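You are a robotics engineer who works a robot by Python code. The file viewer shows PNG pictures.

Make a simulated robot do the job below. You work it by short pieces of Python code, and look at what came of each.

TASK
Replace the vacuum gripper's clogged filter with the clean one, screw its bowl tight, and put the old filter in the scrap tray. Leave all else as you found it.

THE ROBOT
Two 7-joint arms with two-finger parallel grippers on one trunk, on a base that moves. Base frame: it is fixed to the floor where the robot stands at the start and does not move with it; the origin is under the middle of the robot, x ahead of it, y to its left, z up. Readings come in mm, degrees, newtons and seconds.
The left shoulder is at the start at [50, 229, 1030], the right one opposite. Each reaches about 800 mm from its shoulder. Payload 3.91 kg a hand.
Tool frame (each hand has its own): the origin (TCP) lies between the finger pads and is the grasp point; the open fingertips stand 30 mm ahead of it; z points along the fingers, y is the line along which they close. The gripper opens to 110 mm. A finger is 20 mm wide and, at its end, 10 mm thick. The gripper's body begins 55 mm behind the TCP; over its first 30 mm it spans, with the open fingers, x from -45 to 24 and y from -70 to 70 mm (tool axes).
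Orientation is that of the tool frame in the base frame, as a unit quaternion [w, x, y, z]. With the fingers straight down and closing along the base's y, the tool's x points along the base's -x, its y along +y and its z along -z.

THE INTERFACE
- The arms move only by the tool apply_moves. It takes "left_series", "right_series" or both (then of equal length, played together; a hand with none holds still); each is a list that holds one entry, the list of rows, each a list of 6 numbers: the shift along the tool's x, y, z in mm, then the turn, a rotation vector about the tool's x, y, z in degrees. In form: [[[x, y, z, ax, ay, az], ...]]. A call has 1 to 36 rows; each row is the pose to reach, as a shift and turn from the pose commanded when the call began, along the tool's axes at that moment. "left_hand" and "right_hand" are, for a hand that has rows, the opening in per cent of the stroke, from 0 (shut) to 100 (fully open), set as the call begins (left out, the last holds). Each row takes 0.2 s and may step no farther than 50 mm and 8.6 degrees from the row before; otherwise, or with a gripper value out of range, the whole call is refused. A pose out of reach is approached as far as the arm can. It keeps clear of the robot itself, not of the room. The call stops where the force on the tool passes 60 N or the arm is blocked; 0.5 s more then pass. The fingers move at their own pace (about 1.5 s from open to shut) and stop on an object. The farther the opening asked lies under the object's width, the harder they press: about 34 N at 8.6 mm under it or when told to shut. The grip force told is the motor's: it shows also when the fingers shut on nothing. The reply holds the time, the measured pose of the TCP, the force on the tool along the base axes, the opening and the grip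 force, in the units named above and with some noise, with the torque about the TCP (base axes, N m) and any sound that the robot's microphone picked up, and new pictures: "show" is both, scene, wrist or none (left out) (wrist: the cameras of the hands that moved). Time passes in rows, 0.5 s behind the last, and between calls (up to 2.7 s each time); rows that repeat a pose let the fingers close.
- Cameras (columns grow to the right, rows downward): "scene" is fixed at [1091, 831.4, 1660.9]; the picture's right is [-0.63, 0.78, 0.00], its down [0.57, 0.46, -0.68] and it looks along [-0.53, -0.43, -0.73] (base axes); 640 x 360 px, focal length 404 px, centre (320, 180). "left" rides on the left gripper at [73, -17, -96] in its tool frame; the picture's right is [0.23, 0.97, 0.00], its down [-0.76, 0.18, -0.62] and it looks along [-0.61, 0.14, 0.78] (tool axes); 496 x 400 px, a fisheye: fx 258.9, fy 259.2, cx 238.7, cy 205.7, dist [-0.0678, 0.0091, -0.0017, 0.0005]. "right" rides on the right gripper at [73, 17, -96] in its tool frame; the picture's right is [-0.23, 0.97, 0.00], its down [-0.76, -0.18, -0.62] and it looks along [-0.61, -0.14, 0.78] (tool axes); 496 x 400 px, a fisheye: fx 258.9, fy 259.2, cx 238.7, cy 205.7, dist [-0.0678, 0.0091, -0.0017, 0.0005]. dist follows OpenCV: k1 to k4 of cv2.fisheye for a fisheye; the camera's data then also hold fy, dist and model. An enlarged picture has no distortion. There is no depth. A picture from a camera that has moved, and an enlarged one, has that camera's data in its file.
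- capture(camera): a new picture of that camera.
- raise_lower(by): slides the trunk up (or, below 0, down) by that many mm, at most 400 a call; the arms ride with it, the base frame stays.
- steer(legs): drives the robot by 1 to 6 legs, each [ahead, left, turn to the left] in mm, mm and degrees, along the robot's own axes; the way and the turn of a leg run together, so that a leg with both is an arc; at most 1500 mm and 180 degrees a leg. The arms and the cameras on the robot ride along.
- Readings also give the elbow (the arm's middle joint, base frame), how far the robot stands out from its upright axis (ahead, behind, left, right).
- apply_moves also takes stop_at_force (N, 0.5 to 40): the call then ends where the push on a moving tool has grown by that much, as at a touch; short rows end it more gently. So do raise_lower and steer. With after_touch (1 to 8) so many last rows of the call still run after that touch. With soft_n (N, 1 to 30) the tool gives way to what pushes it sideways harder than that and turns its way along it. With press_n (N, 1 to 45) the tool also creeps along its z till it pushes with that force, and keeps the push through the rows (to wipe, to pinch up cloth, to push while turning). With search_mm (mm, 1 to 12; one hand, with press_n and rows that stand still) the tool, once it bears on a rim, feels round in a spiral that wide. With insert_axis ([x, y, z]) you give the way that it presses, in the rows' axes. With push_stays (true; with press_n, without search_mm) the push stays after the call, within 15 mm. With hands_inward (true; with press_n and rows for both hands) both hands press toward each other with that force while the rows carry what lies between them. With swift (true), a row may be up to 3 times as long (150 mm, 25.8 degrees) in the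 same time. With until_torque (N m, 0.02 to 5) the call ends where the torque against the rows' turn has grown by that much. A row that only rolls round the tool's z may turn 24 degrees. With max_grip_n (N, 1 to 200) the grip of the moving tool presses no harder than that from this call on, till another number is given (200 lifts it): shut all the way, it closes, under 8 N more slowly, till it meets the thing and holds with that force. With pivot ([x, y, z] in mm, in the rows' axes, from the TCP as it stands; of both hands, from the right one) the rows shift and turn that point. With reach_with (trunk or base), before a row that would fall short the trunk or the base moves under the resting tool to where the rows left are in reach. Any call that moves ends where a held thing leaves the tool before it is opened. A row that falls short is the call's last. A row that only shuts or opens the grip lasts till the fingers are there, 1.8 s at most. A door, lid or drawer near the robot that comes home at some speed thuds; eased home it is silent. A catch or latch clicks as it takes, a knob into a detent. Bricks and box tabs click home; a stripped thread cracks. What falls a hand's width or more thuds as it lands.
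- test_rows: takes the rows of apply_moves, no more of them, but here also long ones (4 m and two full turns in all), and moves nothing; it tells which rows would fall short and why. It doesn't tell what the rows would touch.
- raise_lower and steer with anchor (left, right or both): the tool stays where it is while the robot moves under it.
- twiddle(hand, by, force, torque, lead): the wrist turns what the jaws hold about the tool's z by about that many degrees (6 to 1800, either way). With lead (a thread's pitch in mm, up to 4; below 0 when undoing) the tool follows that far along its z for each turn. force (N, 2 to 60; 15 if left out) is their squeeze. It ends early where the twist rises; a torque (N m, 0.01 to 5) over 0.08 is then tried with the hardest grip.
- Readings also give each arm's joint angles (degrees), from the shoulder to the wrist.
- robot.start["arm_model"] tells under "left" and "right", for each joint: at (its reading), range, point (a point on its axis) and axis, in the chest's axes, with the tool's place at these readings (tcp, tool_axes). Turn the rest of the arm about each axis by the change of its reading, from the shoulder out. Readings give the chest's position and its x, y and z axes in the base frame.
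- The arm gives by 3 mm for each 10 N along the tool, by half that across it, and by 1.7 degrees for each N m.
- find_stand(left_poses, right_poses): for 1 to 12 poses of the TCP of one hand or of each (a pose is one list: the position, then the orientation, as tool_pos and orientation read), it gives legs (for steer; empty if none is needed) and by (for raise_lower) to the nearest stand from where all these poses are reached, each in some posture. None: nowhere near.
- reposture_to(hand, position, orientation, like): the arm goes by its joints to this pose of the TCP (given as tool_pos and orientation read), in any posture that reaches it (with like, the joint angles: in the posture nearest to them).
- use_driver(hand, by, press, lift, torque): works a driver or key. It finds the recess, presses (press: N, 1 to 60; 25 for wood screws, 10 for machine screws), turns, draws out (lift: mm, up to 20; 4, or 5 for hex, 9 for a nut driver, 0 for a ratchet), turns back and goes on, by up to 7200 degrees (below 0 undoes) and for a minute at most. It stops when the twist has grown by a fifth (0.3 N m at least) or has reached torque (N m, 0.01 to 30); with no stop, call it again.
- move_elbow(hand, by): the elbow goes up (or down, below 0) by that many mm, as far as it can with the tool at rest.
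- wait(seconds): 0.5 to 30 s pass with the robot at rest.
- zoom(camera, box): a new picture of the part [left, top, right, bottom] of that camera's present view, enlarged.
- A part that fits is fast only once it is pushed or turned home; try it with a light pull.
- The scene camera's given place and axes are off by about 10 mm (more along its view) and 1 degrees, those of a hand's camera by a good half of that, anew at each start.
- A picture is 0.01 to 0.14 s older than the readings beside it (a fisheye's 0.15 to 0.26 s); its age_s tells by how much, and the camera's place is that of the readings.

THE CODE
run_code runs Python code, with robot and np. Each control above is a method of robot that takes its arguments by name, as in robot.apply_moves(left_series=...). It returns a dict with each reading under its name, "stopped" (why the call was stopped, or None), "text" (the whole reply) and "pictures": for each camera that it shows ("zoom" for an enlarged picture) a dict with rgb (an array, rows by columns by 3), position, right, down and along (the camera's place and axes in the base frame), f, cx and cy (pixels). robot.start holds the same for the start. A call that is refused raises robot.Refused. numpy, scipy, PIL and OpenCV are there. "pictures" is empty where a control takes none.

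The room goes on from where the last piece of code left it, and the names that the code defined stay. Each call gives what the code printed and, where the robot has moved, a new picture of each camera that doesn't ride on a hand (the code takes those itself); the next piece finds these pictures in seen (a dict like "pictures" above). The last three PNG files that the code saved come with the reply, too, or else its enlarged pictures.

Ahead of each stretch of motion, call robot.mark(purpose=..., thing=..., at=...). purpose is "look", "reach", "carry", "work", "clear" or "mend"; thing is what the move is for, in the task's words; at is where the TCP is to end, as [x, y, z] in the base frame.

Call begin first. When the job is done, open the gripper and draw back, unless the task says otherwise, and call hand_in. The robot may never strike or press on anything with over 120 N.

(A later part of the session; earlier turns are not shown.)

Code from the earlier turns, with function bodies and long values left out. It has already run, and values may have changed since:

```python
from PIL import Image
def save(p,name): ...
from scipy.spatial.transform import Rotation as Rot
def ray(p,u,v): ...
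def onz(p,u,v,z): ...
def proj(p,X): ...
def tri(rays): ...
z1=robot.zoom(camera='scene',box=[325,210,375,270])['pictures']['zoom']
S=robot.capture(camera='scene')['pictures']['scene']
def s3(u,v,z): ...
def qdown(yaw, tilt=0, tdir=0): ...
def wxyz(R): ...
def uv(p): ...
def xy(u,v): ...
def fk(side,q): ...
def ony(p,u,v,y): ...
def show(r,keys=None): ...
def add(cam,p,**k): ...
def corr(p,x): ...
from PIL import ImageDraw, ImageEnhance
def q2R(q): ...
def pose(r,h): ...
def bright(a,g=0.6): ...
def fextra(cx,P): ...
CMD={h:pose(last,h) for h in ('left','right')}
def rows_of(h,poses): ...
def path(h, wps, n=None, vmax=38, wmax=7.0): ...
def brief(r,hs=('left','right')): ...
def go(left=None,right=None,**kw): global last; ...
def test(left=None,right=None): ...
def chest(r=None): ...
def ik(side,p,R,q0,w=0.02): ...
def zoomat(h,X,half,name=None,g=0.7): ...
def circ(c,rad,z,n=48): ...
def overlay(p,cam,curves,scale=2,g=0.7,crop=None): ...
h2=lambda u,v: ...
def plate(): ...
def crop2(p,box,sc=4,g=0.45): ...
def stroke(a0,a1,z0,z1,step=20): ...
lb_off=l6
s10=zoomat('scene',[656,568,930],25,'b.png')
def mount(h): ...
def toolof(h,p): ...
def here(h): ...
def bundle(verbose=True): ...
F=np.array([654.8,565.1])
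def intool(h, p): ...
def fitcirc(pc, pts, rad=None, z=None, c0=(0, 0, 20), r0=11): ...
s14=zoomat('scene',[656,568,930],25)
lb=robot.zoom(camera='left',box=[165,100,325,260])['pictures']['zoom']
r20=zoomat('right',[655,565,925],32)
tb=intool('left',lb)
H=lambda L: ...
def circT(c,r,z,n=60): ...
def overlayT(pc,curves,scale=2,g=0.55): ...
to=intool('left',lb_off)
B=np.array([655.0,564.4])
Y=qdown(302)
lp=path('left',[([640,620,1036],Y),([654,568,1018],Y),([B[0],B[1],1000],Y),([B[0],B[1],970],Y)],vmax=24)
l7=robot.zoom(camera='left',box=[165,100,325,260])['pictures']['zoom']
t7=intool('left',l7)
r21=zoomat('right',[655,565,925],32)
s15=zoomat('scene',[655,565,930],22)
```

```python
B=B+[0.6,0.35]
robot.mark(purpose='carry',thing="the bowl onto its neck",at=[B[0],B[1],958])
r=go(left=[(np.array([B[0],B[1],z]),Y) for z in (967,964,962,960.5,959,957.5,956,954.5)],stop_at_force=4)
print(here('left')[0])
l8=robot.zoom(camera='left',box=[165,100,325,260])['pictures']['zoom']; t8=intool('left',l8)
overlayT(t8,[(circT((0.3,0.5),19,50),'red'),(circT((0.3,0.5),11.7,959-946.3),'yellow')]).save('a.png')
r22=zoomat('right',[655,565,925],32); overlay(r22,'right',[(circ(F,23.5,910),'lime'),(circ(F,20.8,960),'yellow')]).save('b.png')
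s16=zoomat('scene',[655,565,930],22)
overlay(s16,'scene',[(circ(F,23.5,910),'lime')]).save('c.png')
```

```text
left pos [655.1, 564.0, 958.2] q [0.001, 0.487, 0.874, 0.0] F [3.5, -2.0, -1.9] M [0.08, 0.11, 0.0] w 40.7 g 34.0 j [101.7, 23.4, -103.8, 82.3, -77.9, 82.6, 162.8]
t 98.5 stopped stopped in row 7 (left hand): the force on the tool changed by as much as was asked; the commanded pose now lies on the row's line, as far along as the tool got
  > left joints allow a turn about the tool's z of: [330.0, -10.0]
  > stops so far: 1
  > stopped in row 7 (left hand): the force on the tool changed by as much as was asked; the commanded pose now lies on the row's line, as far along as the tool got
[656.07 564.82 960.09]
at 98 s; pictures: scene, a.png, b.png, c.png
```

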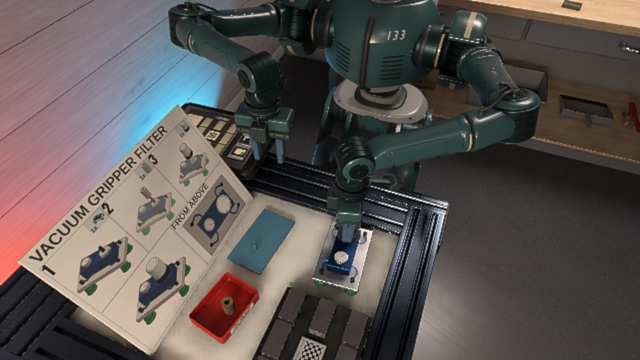

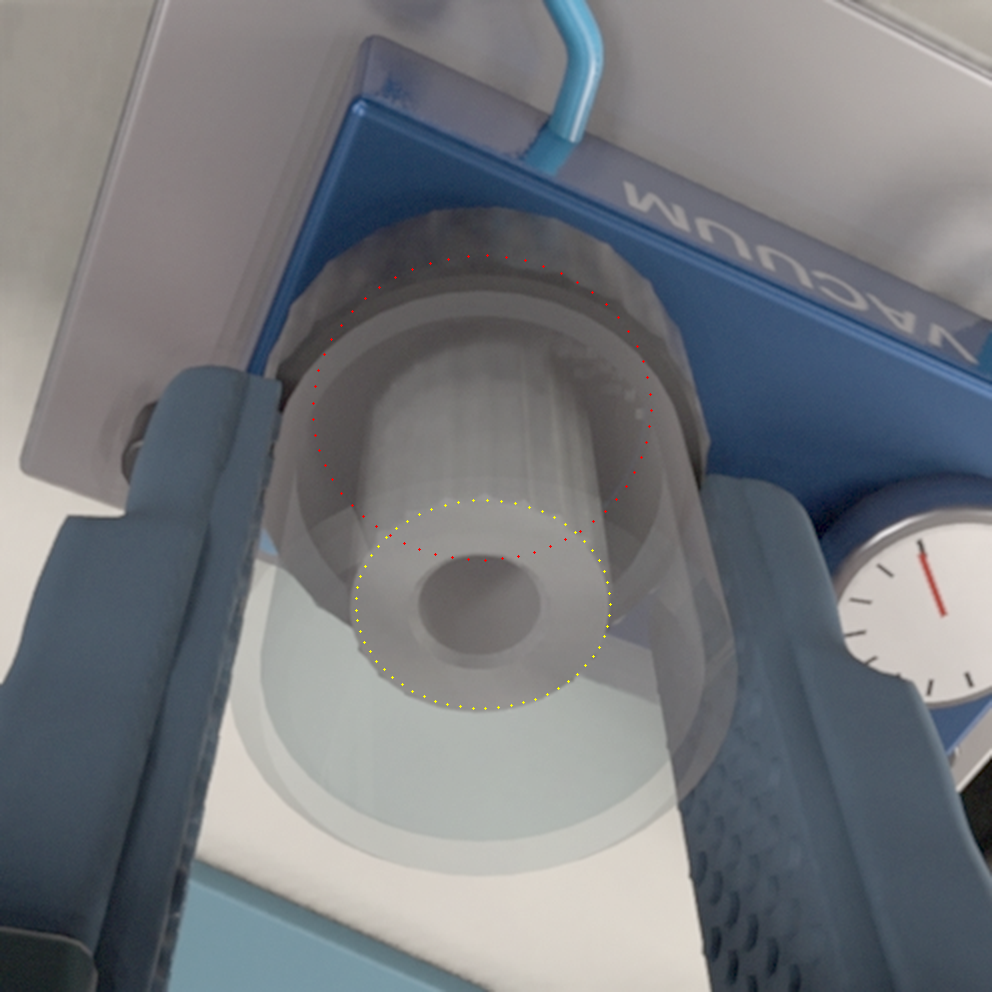

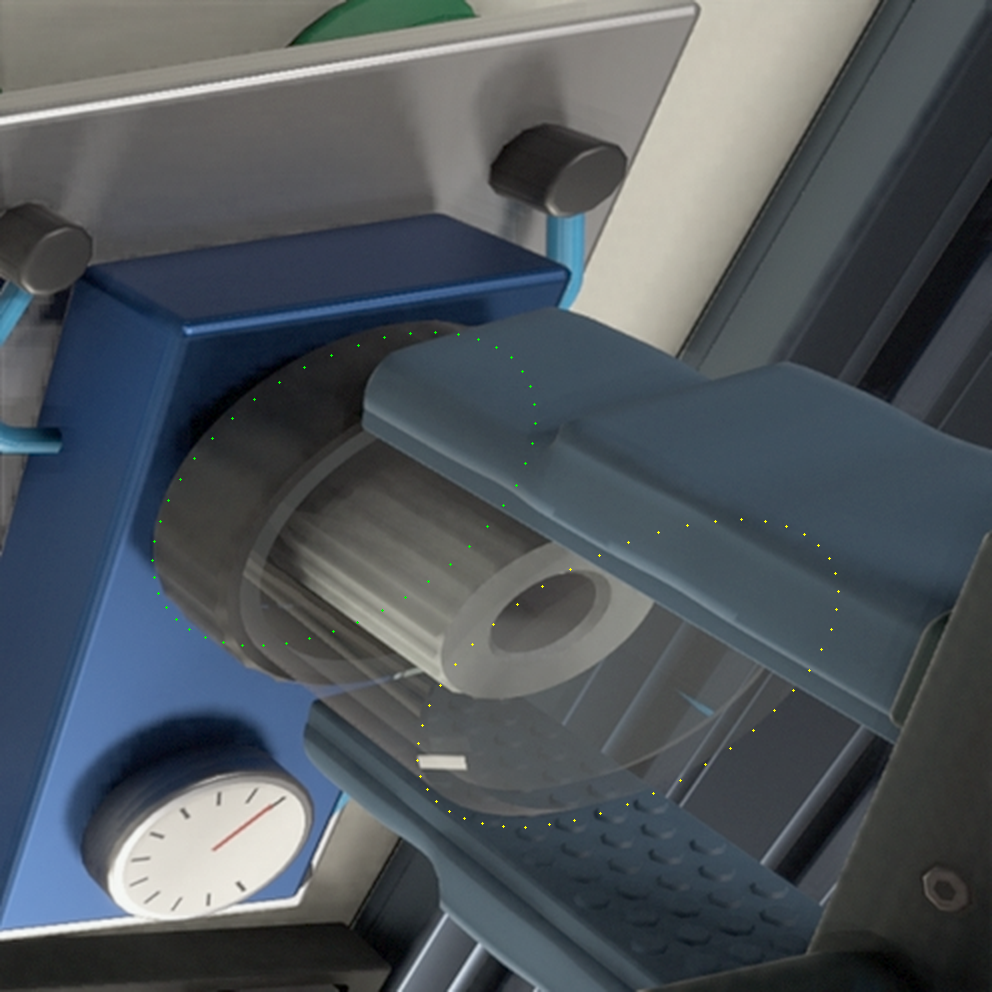

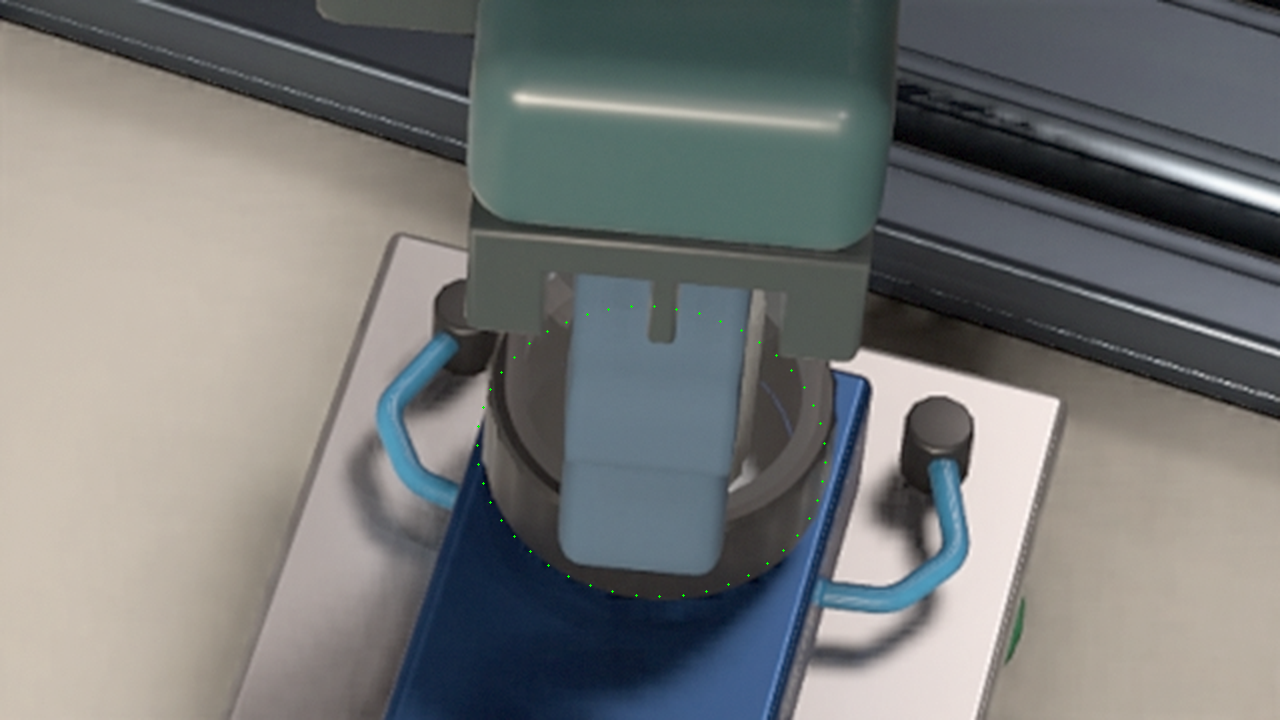

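```python
CMD['left']=(np.array([B[0],B[1],959.0]),Y)
B=B+[0.4,-0.25]
robot.mark(purpose='work',thing="the bowl (screw it down)",at=[B[0],B[1],956])
ps=[(np.array([B[0],B[1],958.0]),qdown(300))]+stroke(300,-22,958.0,956.0,step=19); ps+=[ps[-1]]
r=go(left=ps,until_torque=0.25)
l8=robot.zoom(camera='left',box=[165,100,325,260])['pictures']['zoom']; t8=intool('left',l8)
overlayT(t8,[(circT((0.3,0.5),19,50),'red'),(circT((0.3,0.5),11.7,956.5-946.3),'yellow')]).save('a.png')
s16=zoomat('scene',[655,565,930],22)
overlay(s16,'scene',[(circ(F,23.5,908),'lime')]).save('c.png')
```

```text
left pos [656.6, 562.8, 957.7] q [0.0, 0.192, 0.981, -0.001] F [3.5, -0.6, 3.3] M [0.09, 0.1, 0.03] w 40.7 g 34.1 j [93.3, 24.2, -91.9, 82.0, -86.9, 89.7, -160.3]
t 102.8 stopped None
  > left joints allow a turn about the tool's z of: [10.0, -330.0]
  > stops so far: 1
at 103 s; pictures: scene, a.png, c.png
```

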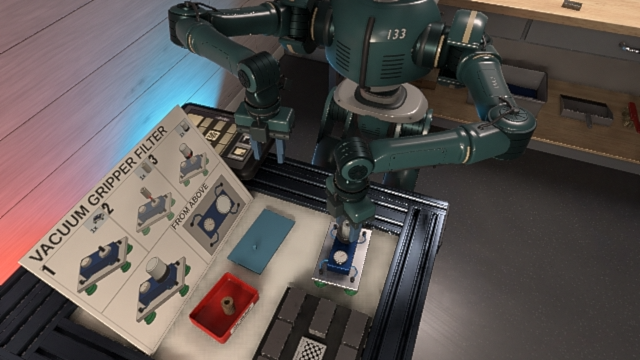

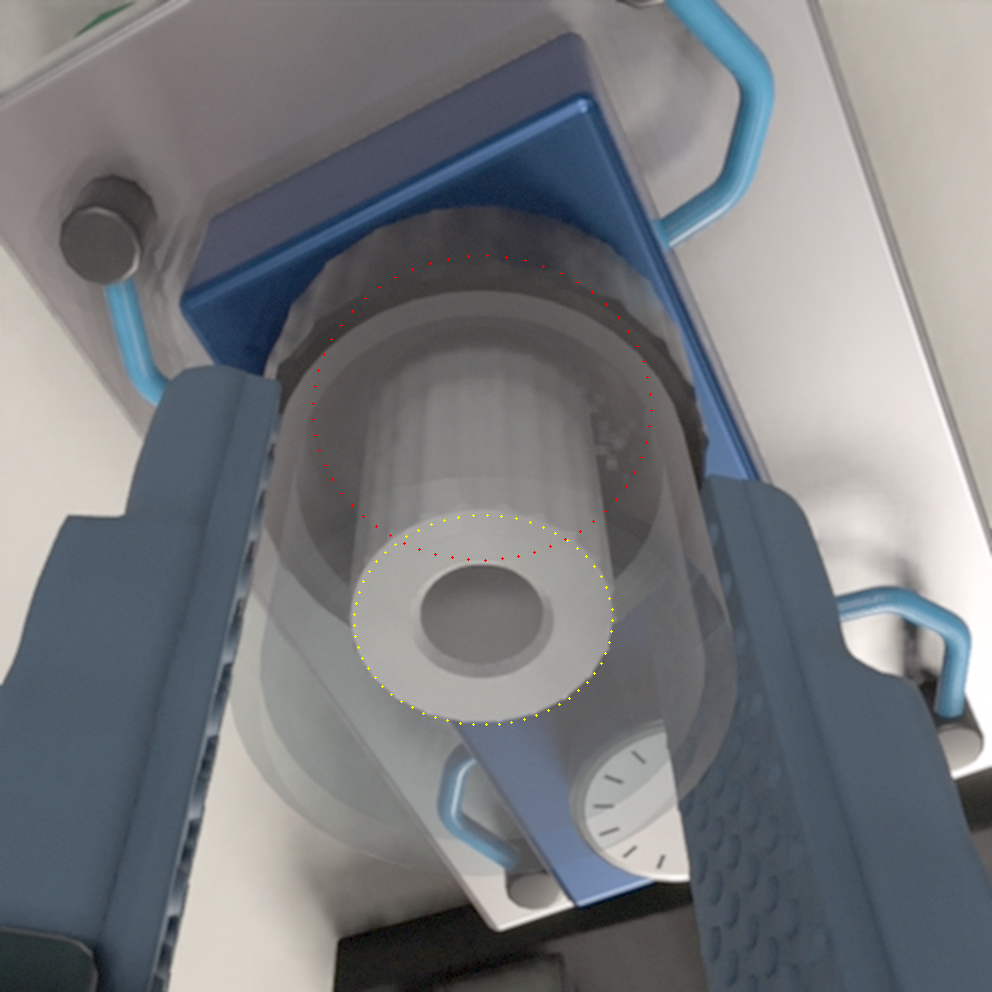

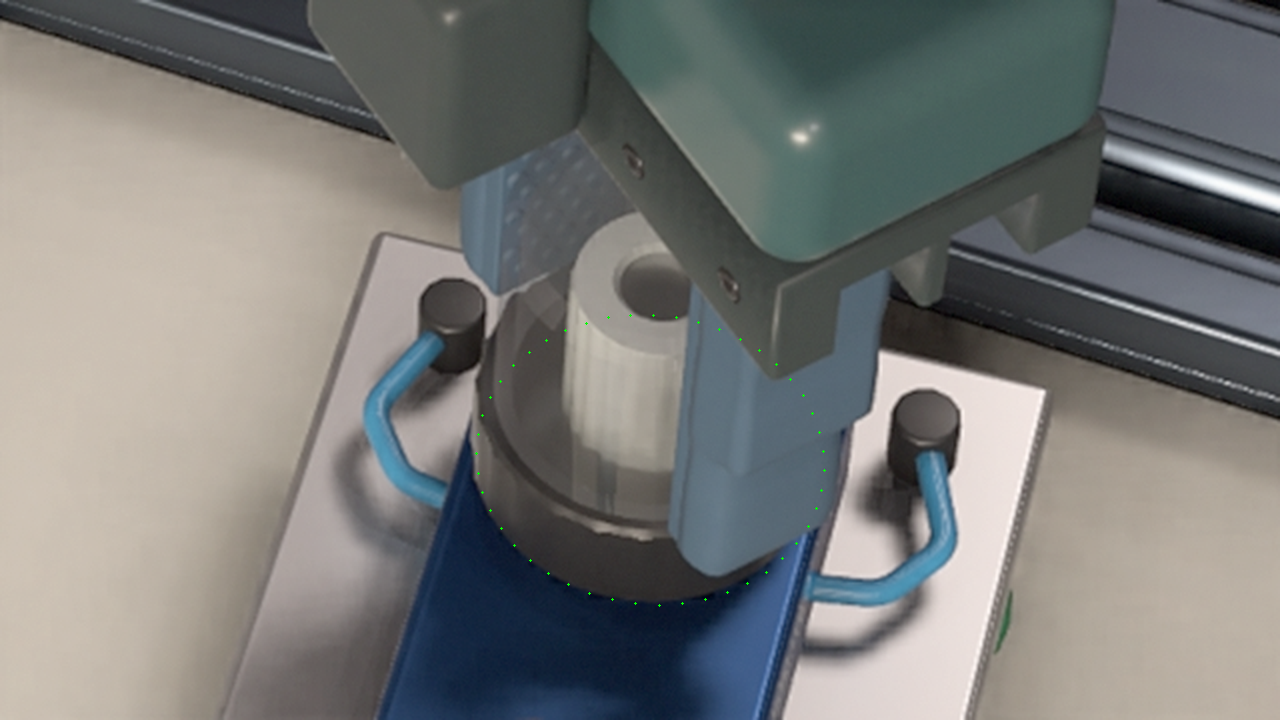

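```python
robot.mark(purpose='work',thing="the bowl (new grip, screw it further down)",at=[B[0],B[1],955])
p_=np.array([B[0],B[1],956.0]); B=B+[0.3,-1.4]
ps=[(p_,qdown(-22))]*2+stroke(-22,302,956.0,957.0,step=21)
r=go(left=ps,left_hand=50)
l8=robot.zoom(camera='left',box=[165,100,325,260])['pictures']['zoom']; t8=intool('left',l8)
overlayT(t8,[(circT((0.3,0.5),23.5,34),'lime'),(circT((0.3,0.5),11.7,957-946.3),'yellow')]).save('a.png')
```

```text
left pos [656.4, 562.4, 957.7] q [-0.001, 0.485, 0.875, -0.001] F [0.7, -0.9, -0.5] M [-0.03, 0.01, 0.0] w 55.0 g 0.1 j [98.5, 23.5, -99.8, 81.9, -81.2, 85.0, 163.4]
t 107.8 stopped None
  > left joints allow a turn about the tool's z of: [330.0, -10.0]
  > stops so far: 1
at 108 s; pictures: scene, a.png
```

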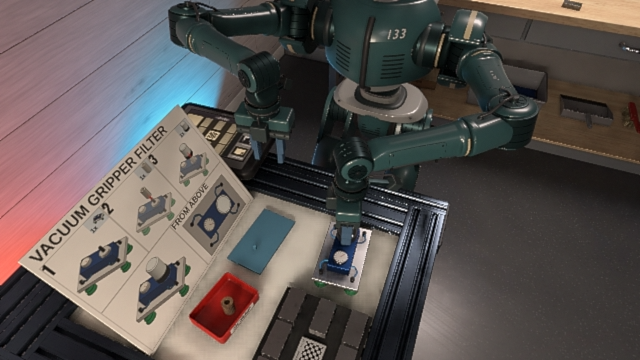

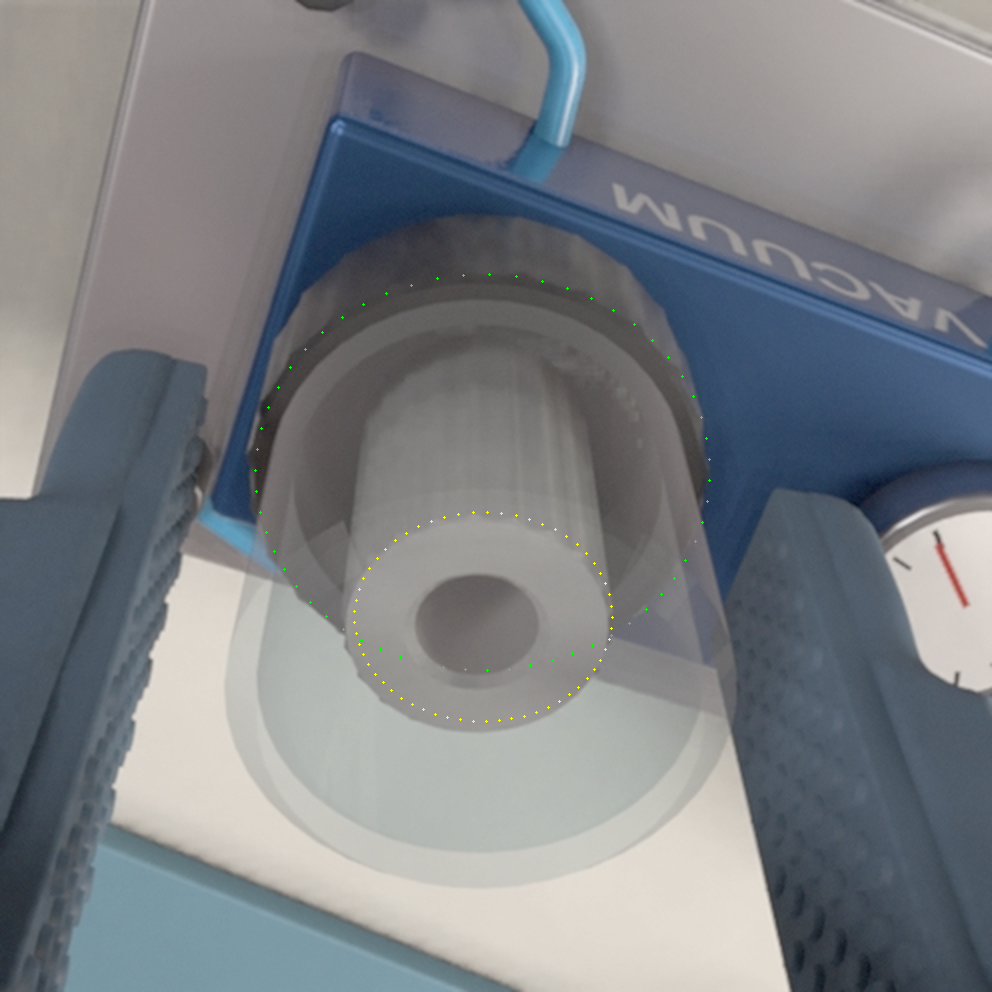

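```python
r=go(left=[CMD['left']]*3,left_hand=0)
ps=stroke(302,-22,957.0,954.9,step=19); ps+=[ps[-1]]
r=go(left=ps,until_torque=0.2)
l8=robot.zoom(camera='left',box=[165,100,325,260])['pictures']['zoom']; t8=intool('left',l8)
overlayT(t8,[(circT((0.3,0.5),23.5,34),'lime'),(circT((0.3,0.5),11.7,955.2-946.3),'yellow')]).save('a.png')
s16=zoomat('scene',[655,565,930],22)
overlay(s16,'scene',[(circ(F,23.5,906),'lime')]).save('c.png')
```

```text
left pos [656.8, 562.1, 957.4] q [0.001, 0.486, 0.874, -0.002] F [-0.3, 0.3, -0.1] M [-0.01, 0.02, -0.01] w 41.0 g 34.2 j [98.4, 23.8, -99.7, 82.3, -81.3, 84.7, 163.5]
t 109.0 stopped None
  > left joints allow a turn about the tool's z of: [330.0, -10.0]
  > stops so far: 1
left pos [656.1, 563.1, 955.1] q [0.002, 0.194, 0.981, -0.001] F [3.1, 0.8, 2.3] M [0.05, 0.02, -0.01] w 41.0 g 34.3 j [91.6, 24.4, -90.6, 82.4, -88.6, 89.9, -160.2]
t 113.4 stopped None
  > left joints allow a turn about the tool's z of: [10.0, -330.0]
  > stops so far: 1
at 113 s; pictures: scene, a.png, c.png
```

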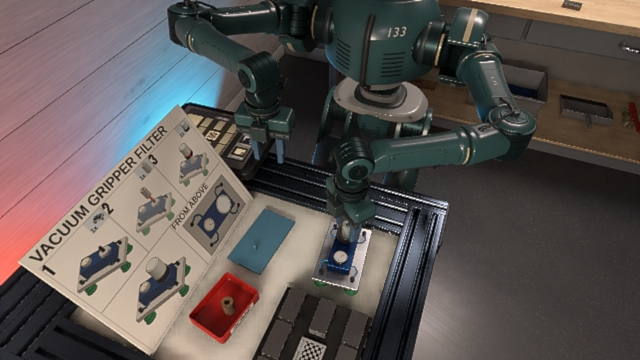

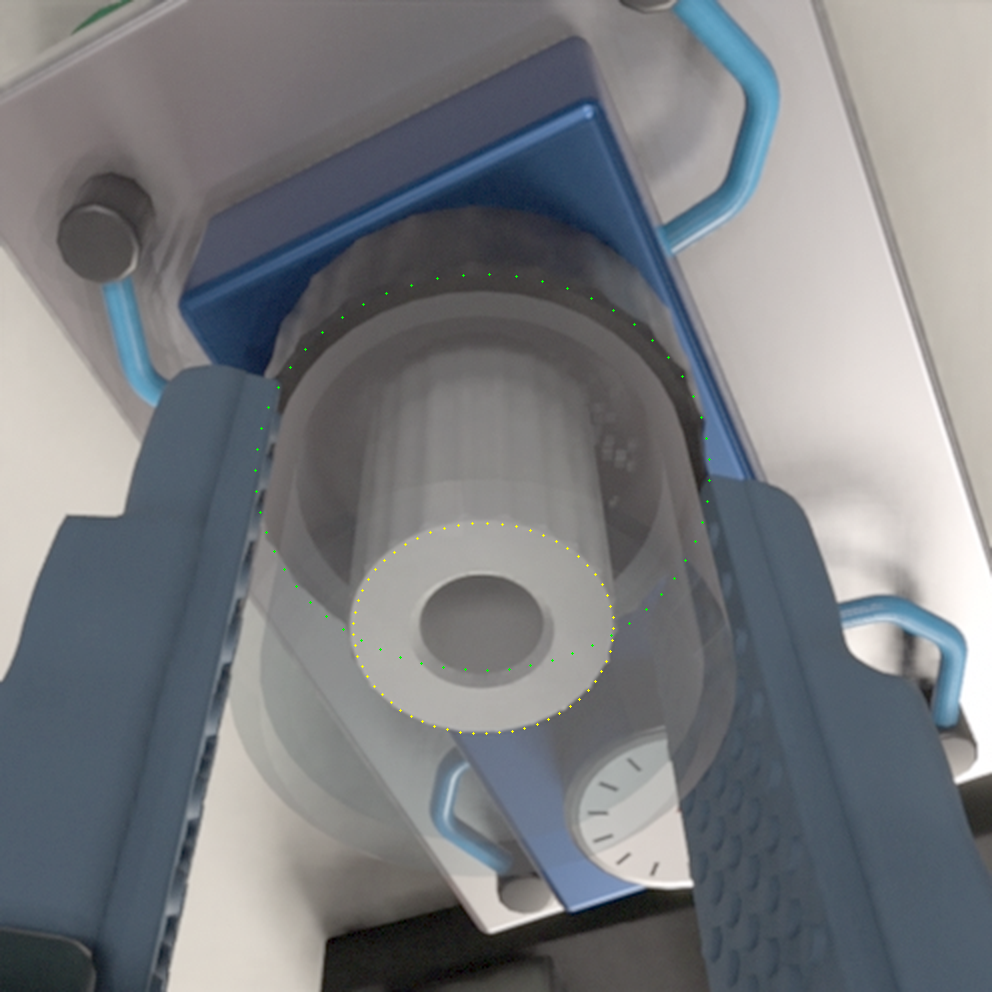

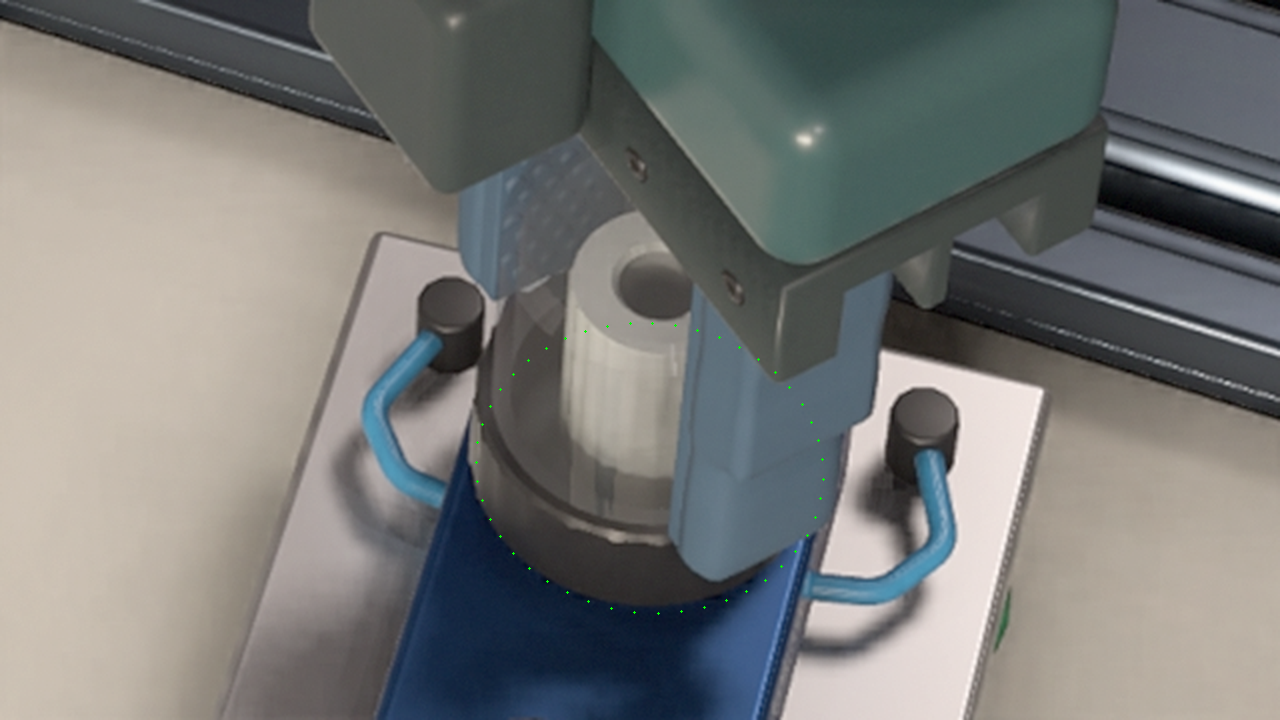

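```python
robot.mark(purpose='work',thing="the bowl (new grip, screw it further down)",at=[B[0],B[1],953.5])
p_=CMD['left'][0].copy(); B=B+[0.3,0.1]
ps=[(p_,qdown(-22))]*2+stroke(-22,302,954.9,955.3,step=21)
r=go(left=ps,left_hand=50)
r=go(left=[CMD['left']]*3,left_hand=0)
ps=stroke(302,-22,955.3,953.5,step=14); ps+=[ps[-1]]
r=go(left=ps,until_torque=0.2)
l8=robot.zoom(camera='left',box=[165,100,325,260])['pictures']['zoom']; t8=intool('left',l8)
overlayT(t8,[(circT((0.3,0.5),23.5,34),'lime'),(circT((0.3,0.5),11.7,953.8-946.3),'yellow')]).save('a.png')
s16=zoomat('scene',[655,565,930],22)
overlay(s16,'scene',[(circ(F,23.5,906),'lime')]).save('c.png')
```

```text
left pos [655.7, 563.0, 955.2] q [0.001, 0.483, 0.875, -0.002] F [-0.5, -0.4, 0.5] M [-0.02, -0.02, 0.0] w 55.5 g 0.0 j [93.2, 24.2, -94.3, 82.1, -86.4, 87.4, 164.0]
t 118.4 stopped None
  > left joints allow a turn about the tool's z of: [330.0, -10.0]
  > stops so far: 1
left pos [655.3, 562.7, 955.3] q [0.0, 0.487, 0.874, -0.003] F [-1.4, -0.8, -0.6] M [0.0, -0.02, -0.01] w 40.9 g 34.0 j [93.2, 24.2, -94.2, 82.1, -86.3, 87.4, 163.7]
t 119.6 stopped None
  > left joints allow a turn about the tool's z of: [330.0, -10.0]
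  > stops so far: 1
left pos [654.5, 562.6, 953.6] q [0.002, 0.193, 0.981, -0.003] F [1.2, -0.3, 0.4] M [-0.03, 0.0, 0.06] w 40.9 g 33.9 j [90.1, 24.3, -90.0, 82.2, -89.7, 89.8, -160.1]
t 125.2 stopped None
  > left joints allow a turn about the tool's z of: [10.0, -330.0]
  > stops so far: 1
at 125 s; pictures: scene, a.png, c.png
```

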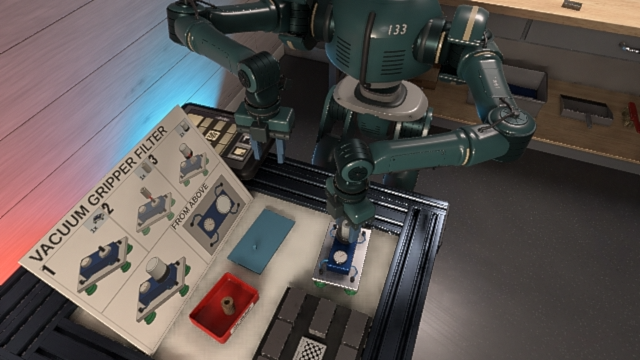

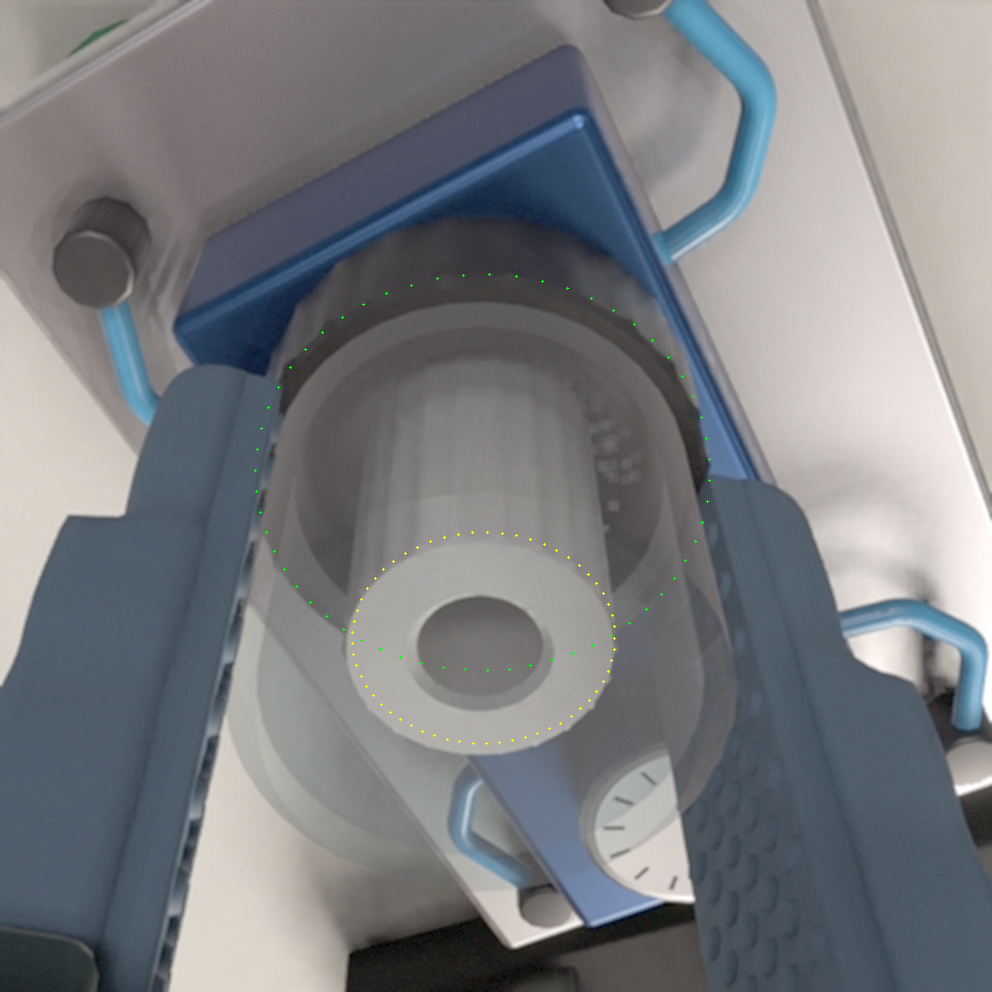

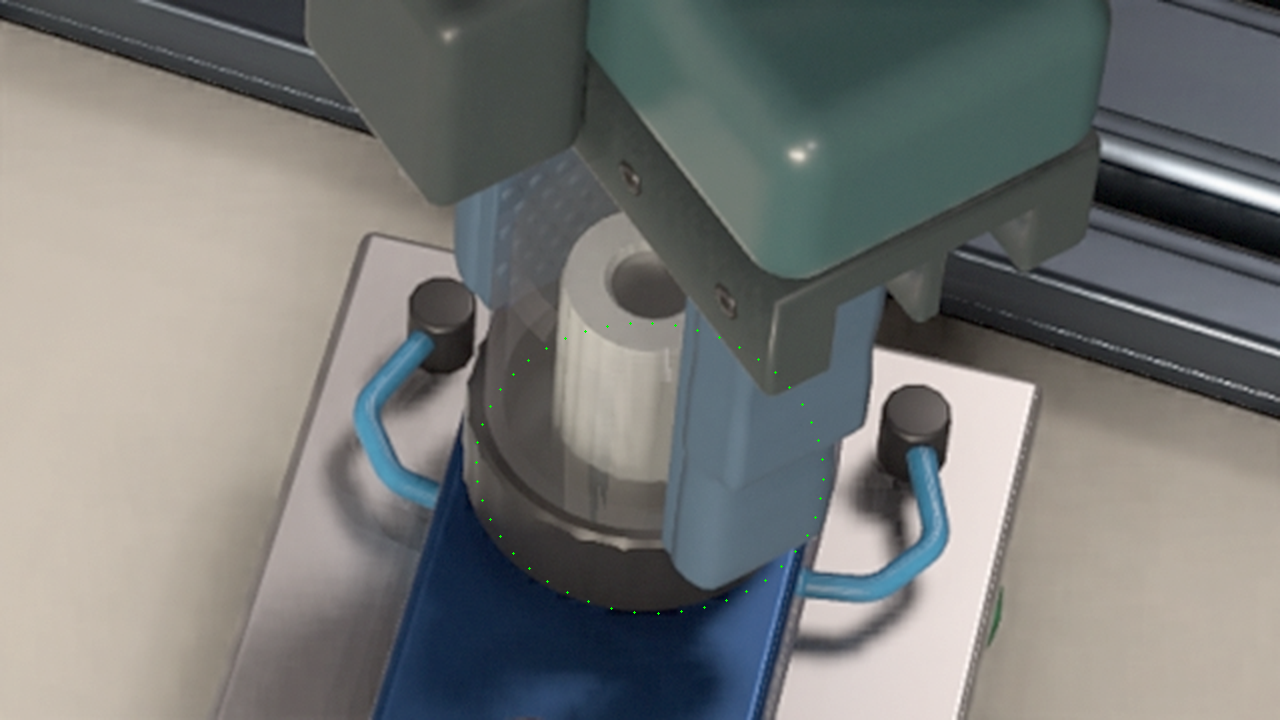

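```python
robot.mark(purpose='work',thing="the bowl (new grip, screw it tight)",at=[B[0],B[1],952.5])
p_=CMD['left'][0].copy(); B=B+[0.2,-0.4]
ps=[(p_,qdown(-22))]*2+stroke(-22,200,953.5,953.8,step=21)
r=go(left=ps,left_hand=50)
r=go(left=[CMD['left']]*3,left_hand=0)
ps=stroke(200,0,953.8,952.0,step=8)
r=go(left=ps,until_torque=0.25)
print(Rot.from_matrix((pose(r,'left')[1]*qdown(0).inv()).as_matrix()).as_euler('zyx',degrees=True))
s17=robot.zoom(camera='scene',box=[325,210,375,270])['pictures']['zoom']
a=z1['rgb'].mean(2); b=s17['rgb'].mean(2)
Image.fromarray(np.dstack([a,b,b]).astype(np.uint8)).resize((1280,720),Image.LANCZOS).save('a.png')
r23=zoomat('right',[655,565,925],32); overlay(r23,'right',[(circ(F,23.5,904),'lime'),(circ(F,20.8,954),'yellow')]).save('b.png')
```

```text
left pos [655.8, 561.9, 953.7] q [0.002, 0.985, 0.175, 0.0] F [-0.5, 0.8, -0.5] M [-0.02, 0.04, -0.04] w 54.9 g 0.1 j [90.2, 24.3, -91.2, 82.3, -89.7, 88.8, 62.3]
t 128.8 stopped None
  > left joints allow a turn about the tool's z of: [230.0, -110.0]
  > stops so far: 1
left pos [655.9, 561.8, 953.7] q [0.001, 0.985, 0.172, 0.0] F [0.2, 0.7, -0.1] M [0.04, -0.02, -0.01] w 41.0 g 34.1 j [90.2, 24.2, -91.2, 82.2, -89.6, 88.8, 62.1]
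t 130.0 stopped None
  > left joints allow a turn about the tool's z of: [230.0, -110.0]
  > stops so far: 1
left pos [655.6, 561.1, 952.5] q [0.001, 0.733, -0.68, -0.001] F [0.2, 0.1, 0.3] M [0.01, 0.01, -0.26] w 41.0 g 33.5 j [89.5, 24.1, -90.3, 82.2, -90.3, 89.5, -43.3]
t 133.6 stopped stopped in row 15 (left hand): the torque grew by the amount asked; the commanded pose is now the measured one
  > left joints allow a turn about the tool's z of: [120.0, -210.0]
  > stops so far: 1
  > stopped in row 15 (left hand): the torque grew by the amount asked; the commanded pose is now the measured one
[94.3   0.16 -0.01]
at 134 s; pictures: scene, a.png, b.png
```

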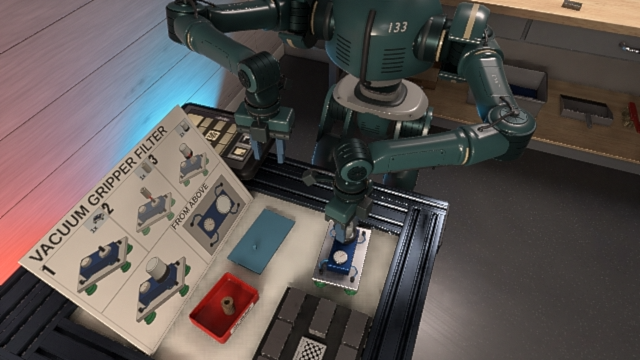

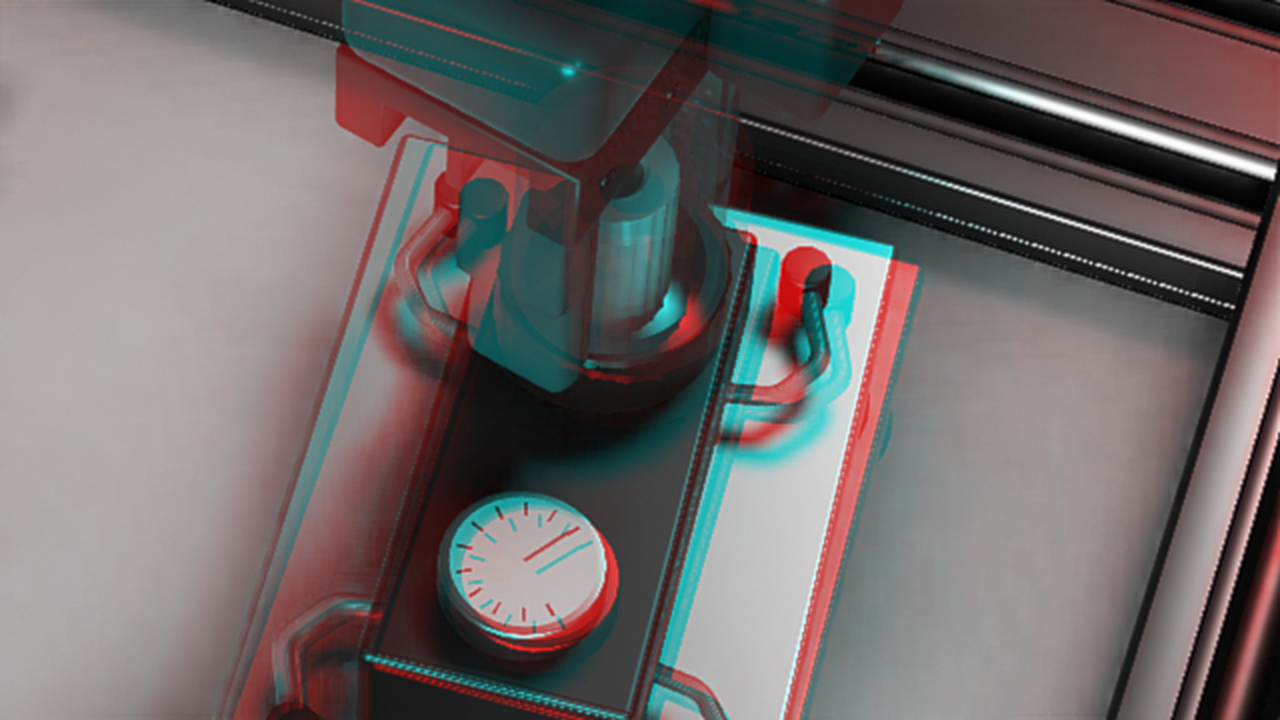

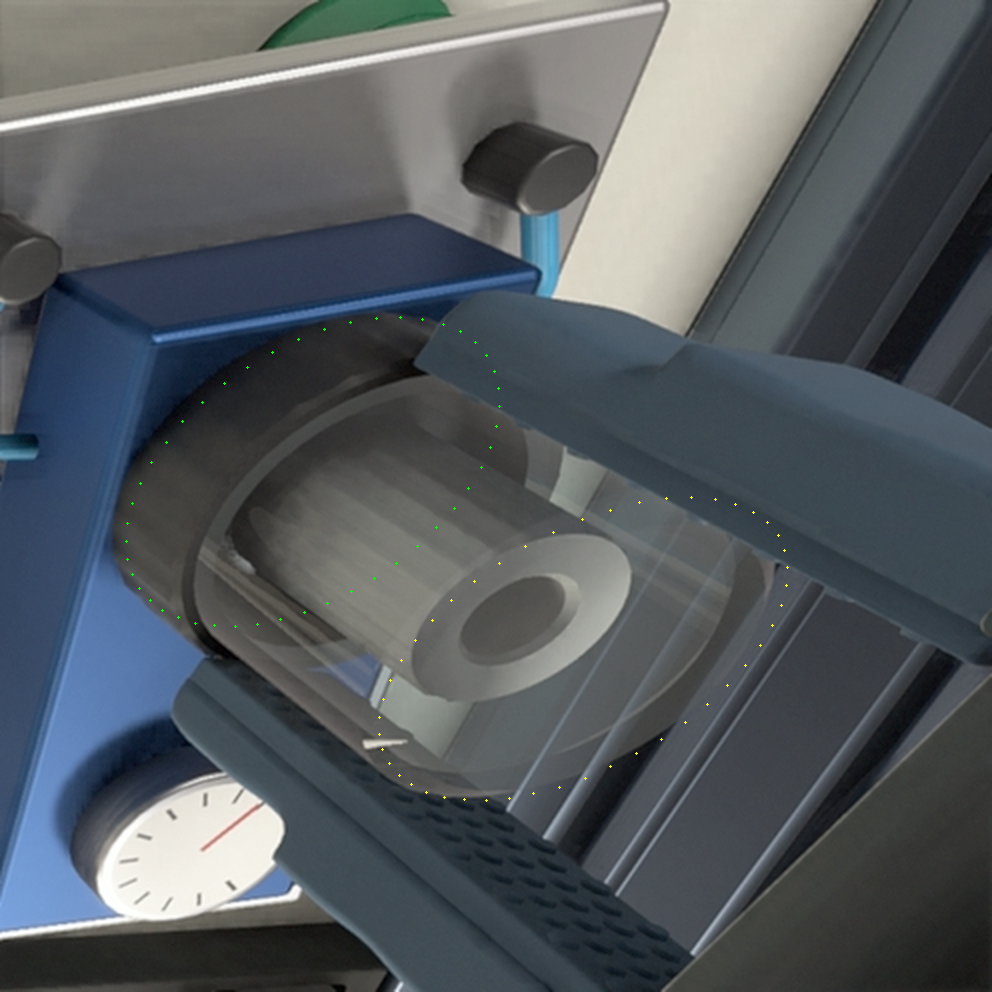

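```python
def yaw_of(r,h='left'): return (pose(r,h)[1]*qdown(0).inv()).as_euler('zyx',degrees=True)[0]
P=np.array([655.7,561.6,952.6]); CMD['left']=(P.copy(),qdown(94.3))
robot.mark(purpose='work',thing="the bowl (screw it tight)",at=P.tolist())
r=go(left=[(P-[0,0,min(1.0,0.3*i)],qdown(94.3-a)) for i,a in enumerate((1,2.5,4,5.5,7,7,7))],until_torque=0.9)
print(yaw_of(r))
s18=robot.zoom(camera='scene',box=[300,210,390,300])['pictures']['zoom']
s18b=robot.zoom(camera='scene',box=[325,210,375,270])['pictures']['zoom']
a=s17['rgb'].mean(2); b=s18b['rgb'].mean(2)
Image.fromarray(np.dstack([a,b,b]).astype(np.uint8)).resize((1280,720),Image.LANCZOS).save('a.png')
```

```text
left pos [654.6, 562.8, 951.8] q [0.0, -0.702, 0.712, 0.001] F [-2.4, 1.9, 4.2] M [0.04, 0.02, 0.63] w 41.0 g 33.7 j [89.5, 24.1, -90.3, 82.0, -90.4, 89.6, -48.6]
t 135.9 stopped None
  > left joints allow a turn about the tool's z of: [120.0, -220.0]
  > stops so far: 1
89.18954914072216
at 136 s; pictures: scene, a.png
```

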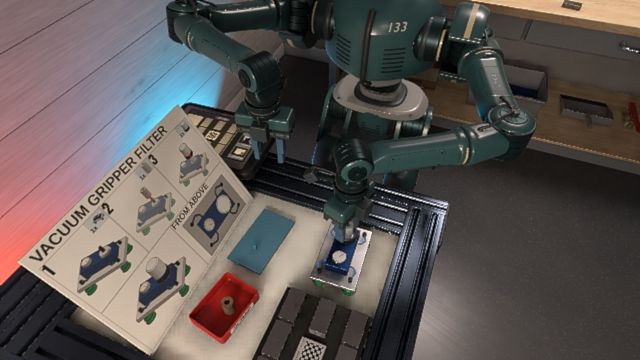

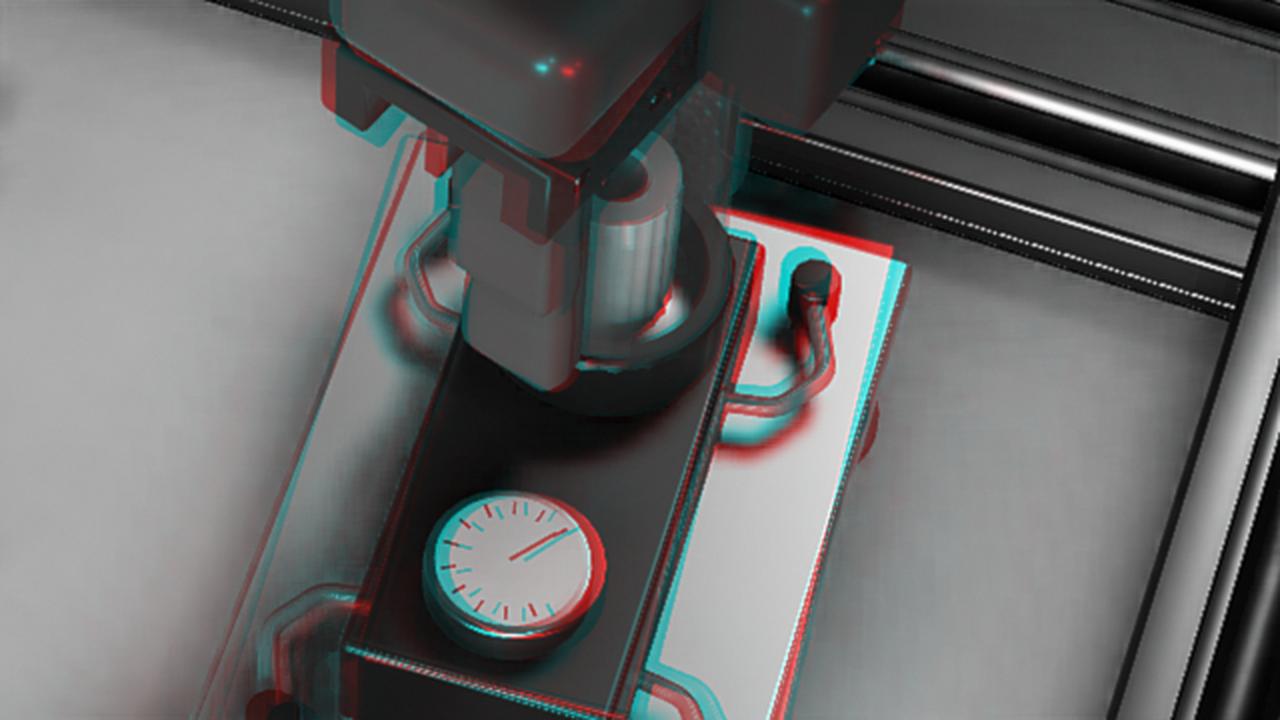

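```python
robot.mark(purpose='clear',thing="the bowl",at=[570,640,1080])
r=go(left=[CMD['left']]*2,left_hand=62)
p_=CMD['left'][0]
r=go(left=path('left',[([p_[0],p_[1],1000],qdown(85)),([630,590,1050],qdown(70)),([570,640,1080],qdown(40))],vmax=34))
s19=robot.zoom(camera='scene',box=[325,210,375,270])['pictures']['zoom']
Image.fromarray(np.vstack([bright(s19['rgb']),bright(z1['rgb'])])).resize((960,1080),Image.LANCZOS).save('a.png')
r24=zoomat('right',[655,565,925],32); Image.fromarray(bright(r24['rgb'],0.55)).resize((992,992),Image.LANCZOS).save('b.png')
S2=robot.capture(camera='scene')['pictures']['scene']
a=S['rgb'].mean(2); b=S2['rgb'].mean(2)
Image.fromarray(np.dstack([a,b,b]).astype(np.uint8)).crop((0,90,480,360)).resize((1440,810),Image.LANCZOS).save('c.png')
```

```text
left pos [654.5, 562.8, 951.8] q [0.0, -0.702, 0.712, 0.001] F [-0.1, 0.1, -1.0] M [0.03, 0.02, 0.0] w 68.2 g 0.1 j [89.5, 24.2, -90.3, 82.2, -90.4, 89.6, -48.4]
t 137.3 stopped None
  > left joints allow a turn about the tool's z of: [120.0, -220.0]
  > stops so far: 1
left pos [569.5, 638.0, 1080.0] q [-0.001, -0.347, 0.938, -0.001] F [-0.3, 0.1, 0.6] M [-0.04, 0.04, -0.03] w 68.2 g 0.1 j [100.0, 43.6, -81.4, 100.0, -79.9, 103.7, -96.9]
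t 140.1 stopped None
  > left joints allow a turn about the tool's z of: [70.0, -270.0]
  > stops so far: 1
at 140 s; pictures: scene, a.png, b.png, c.png
```

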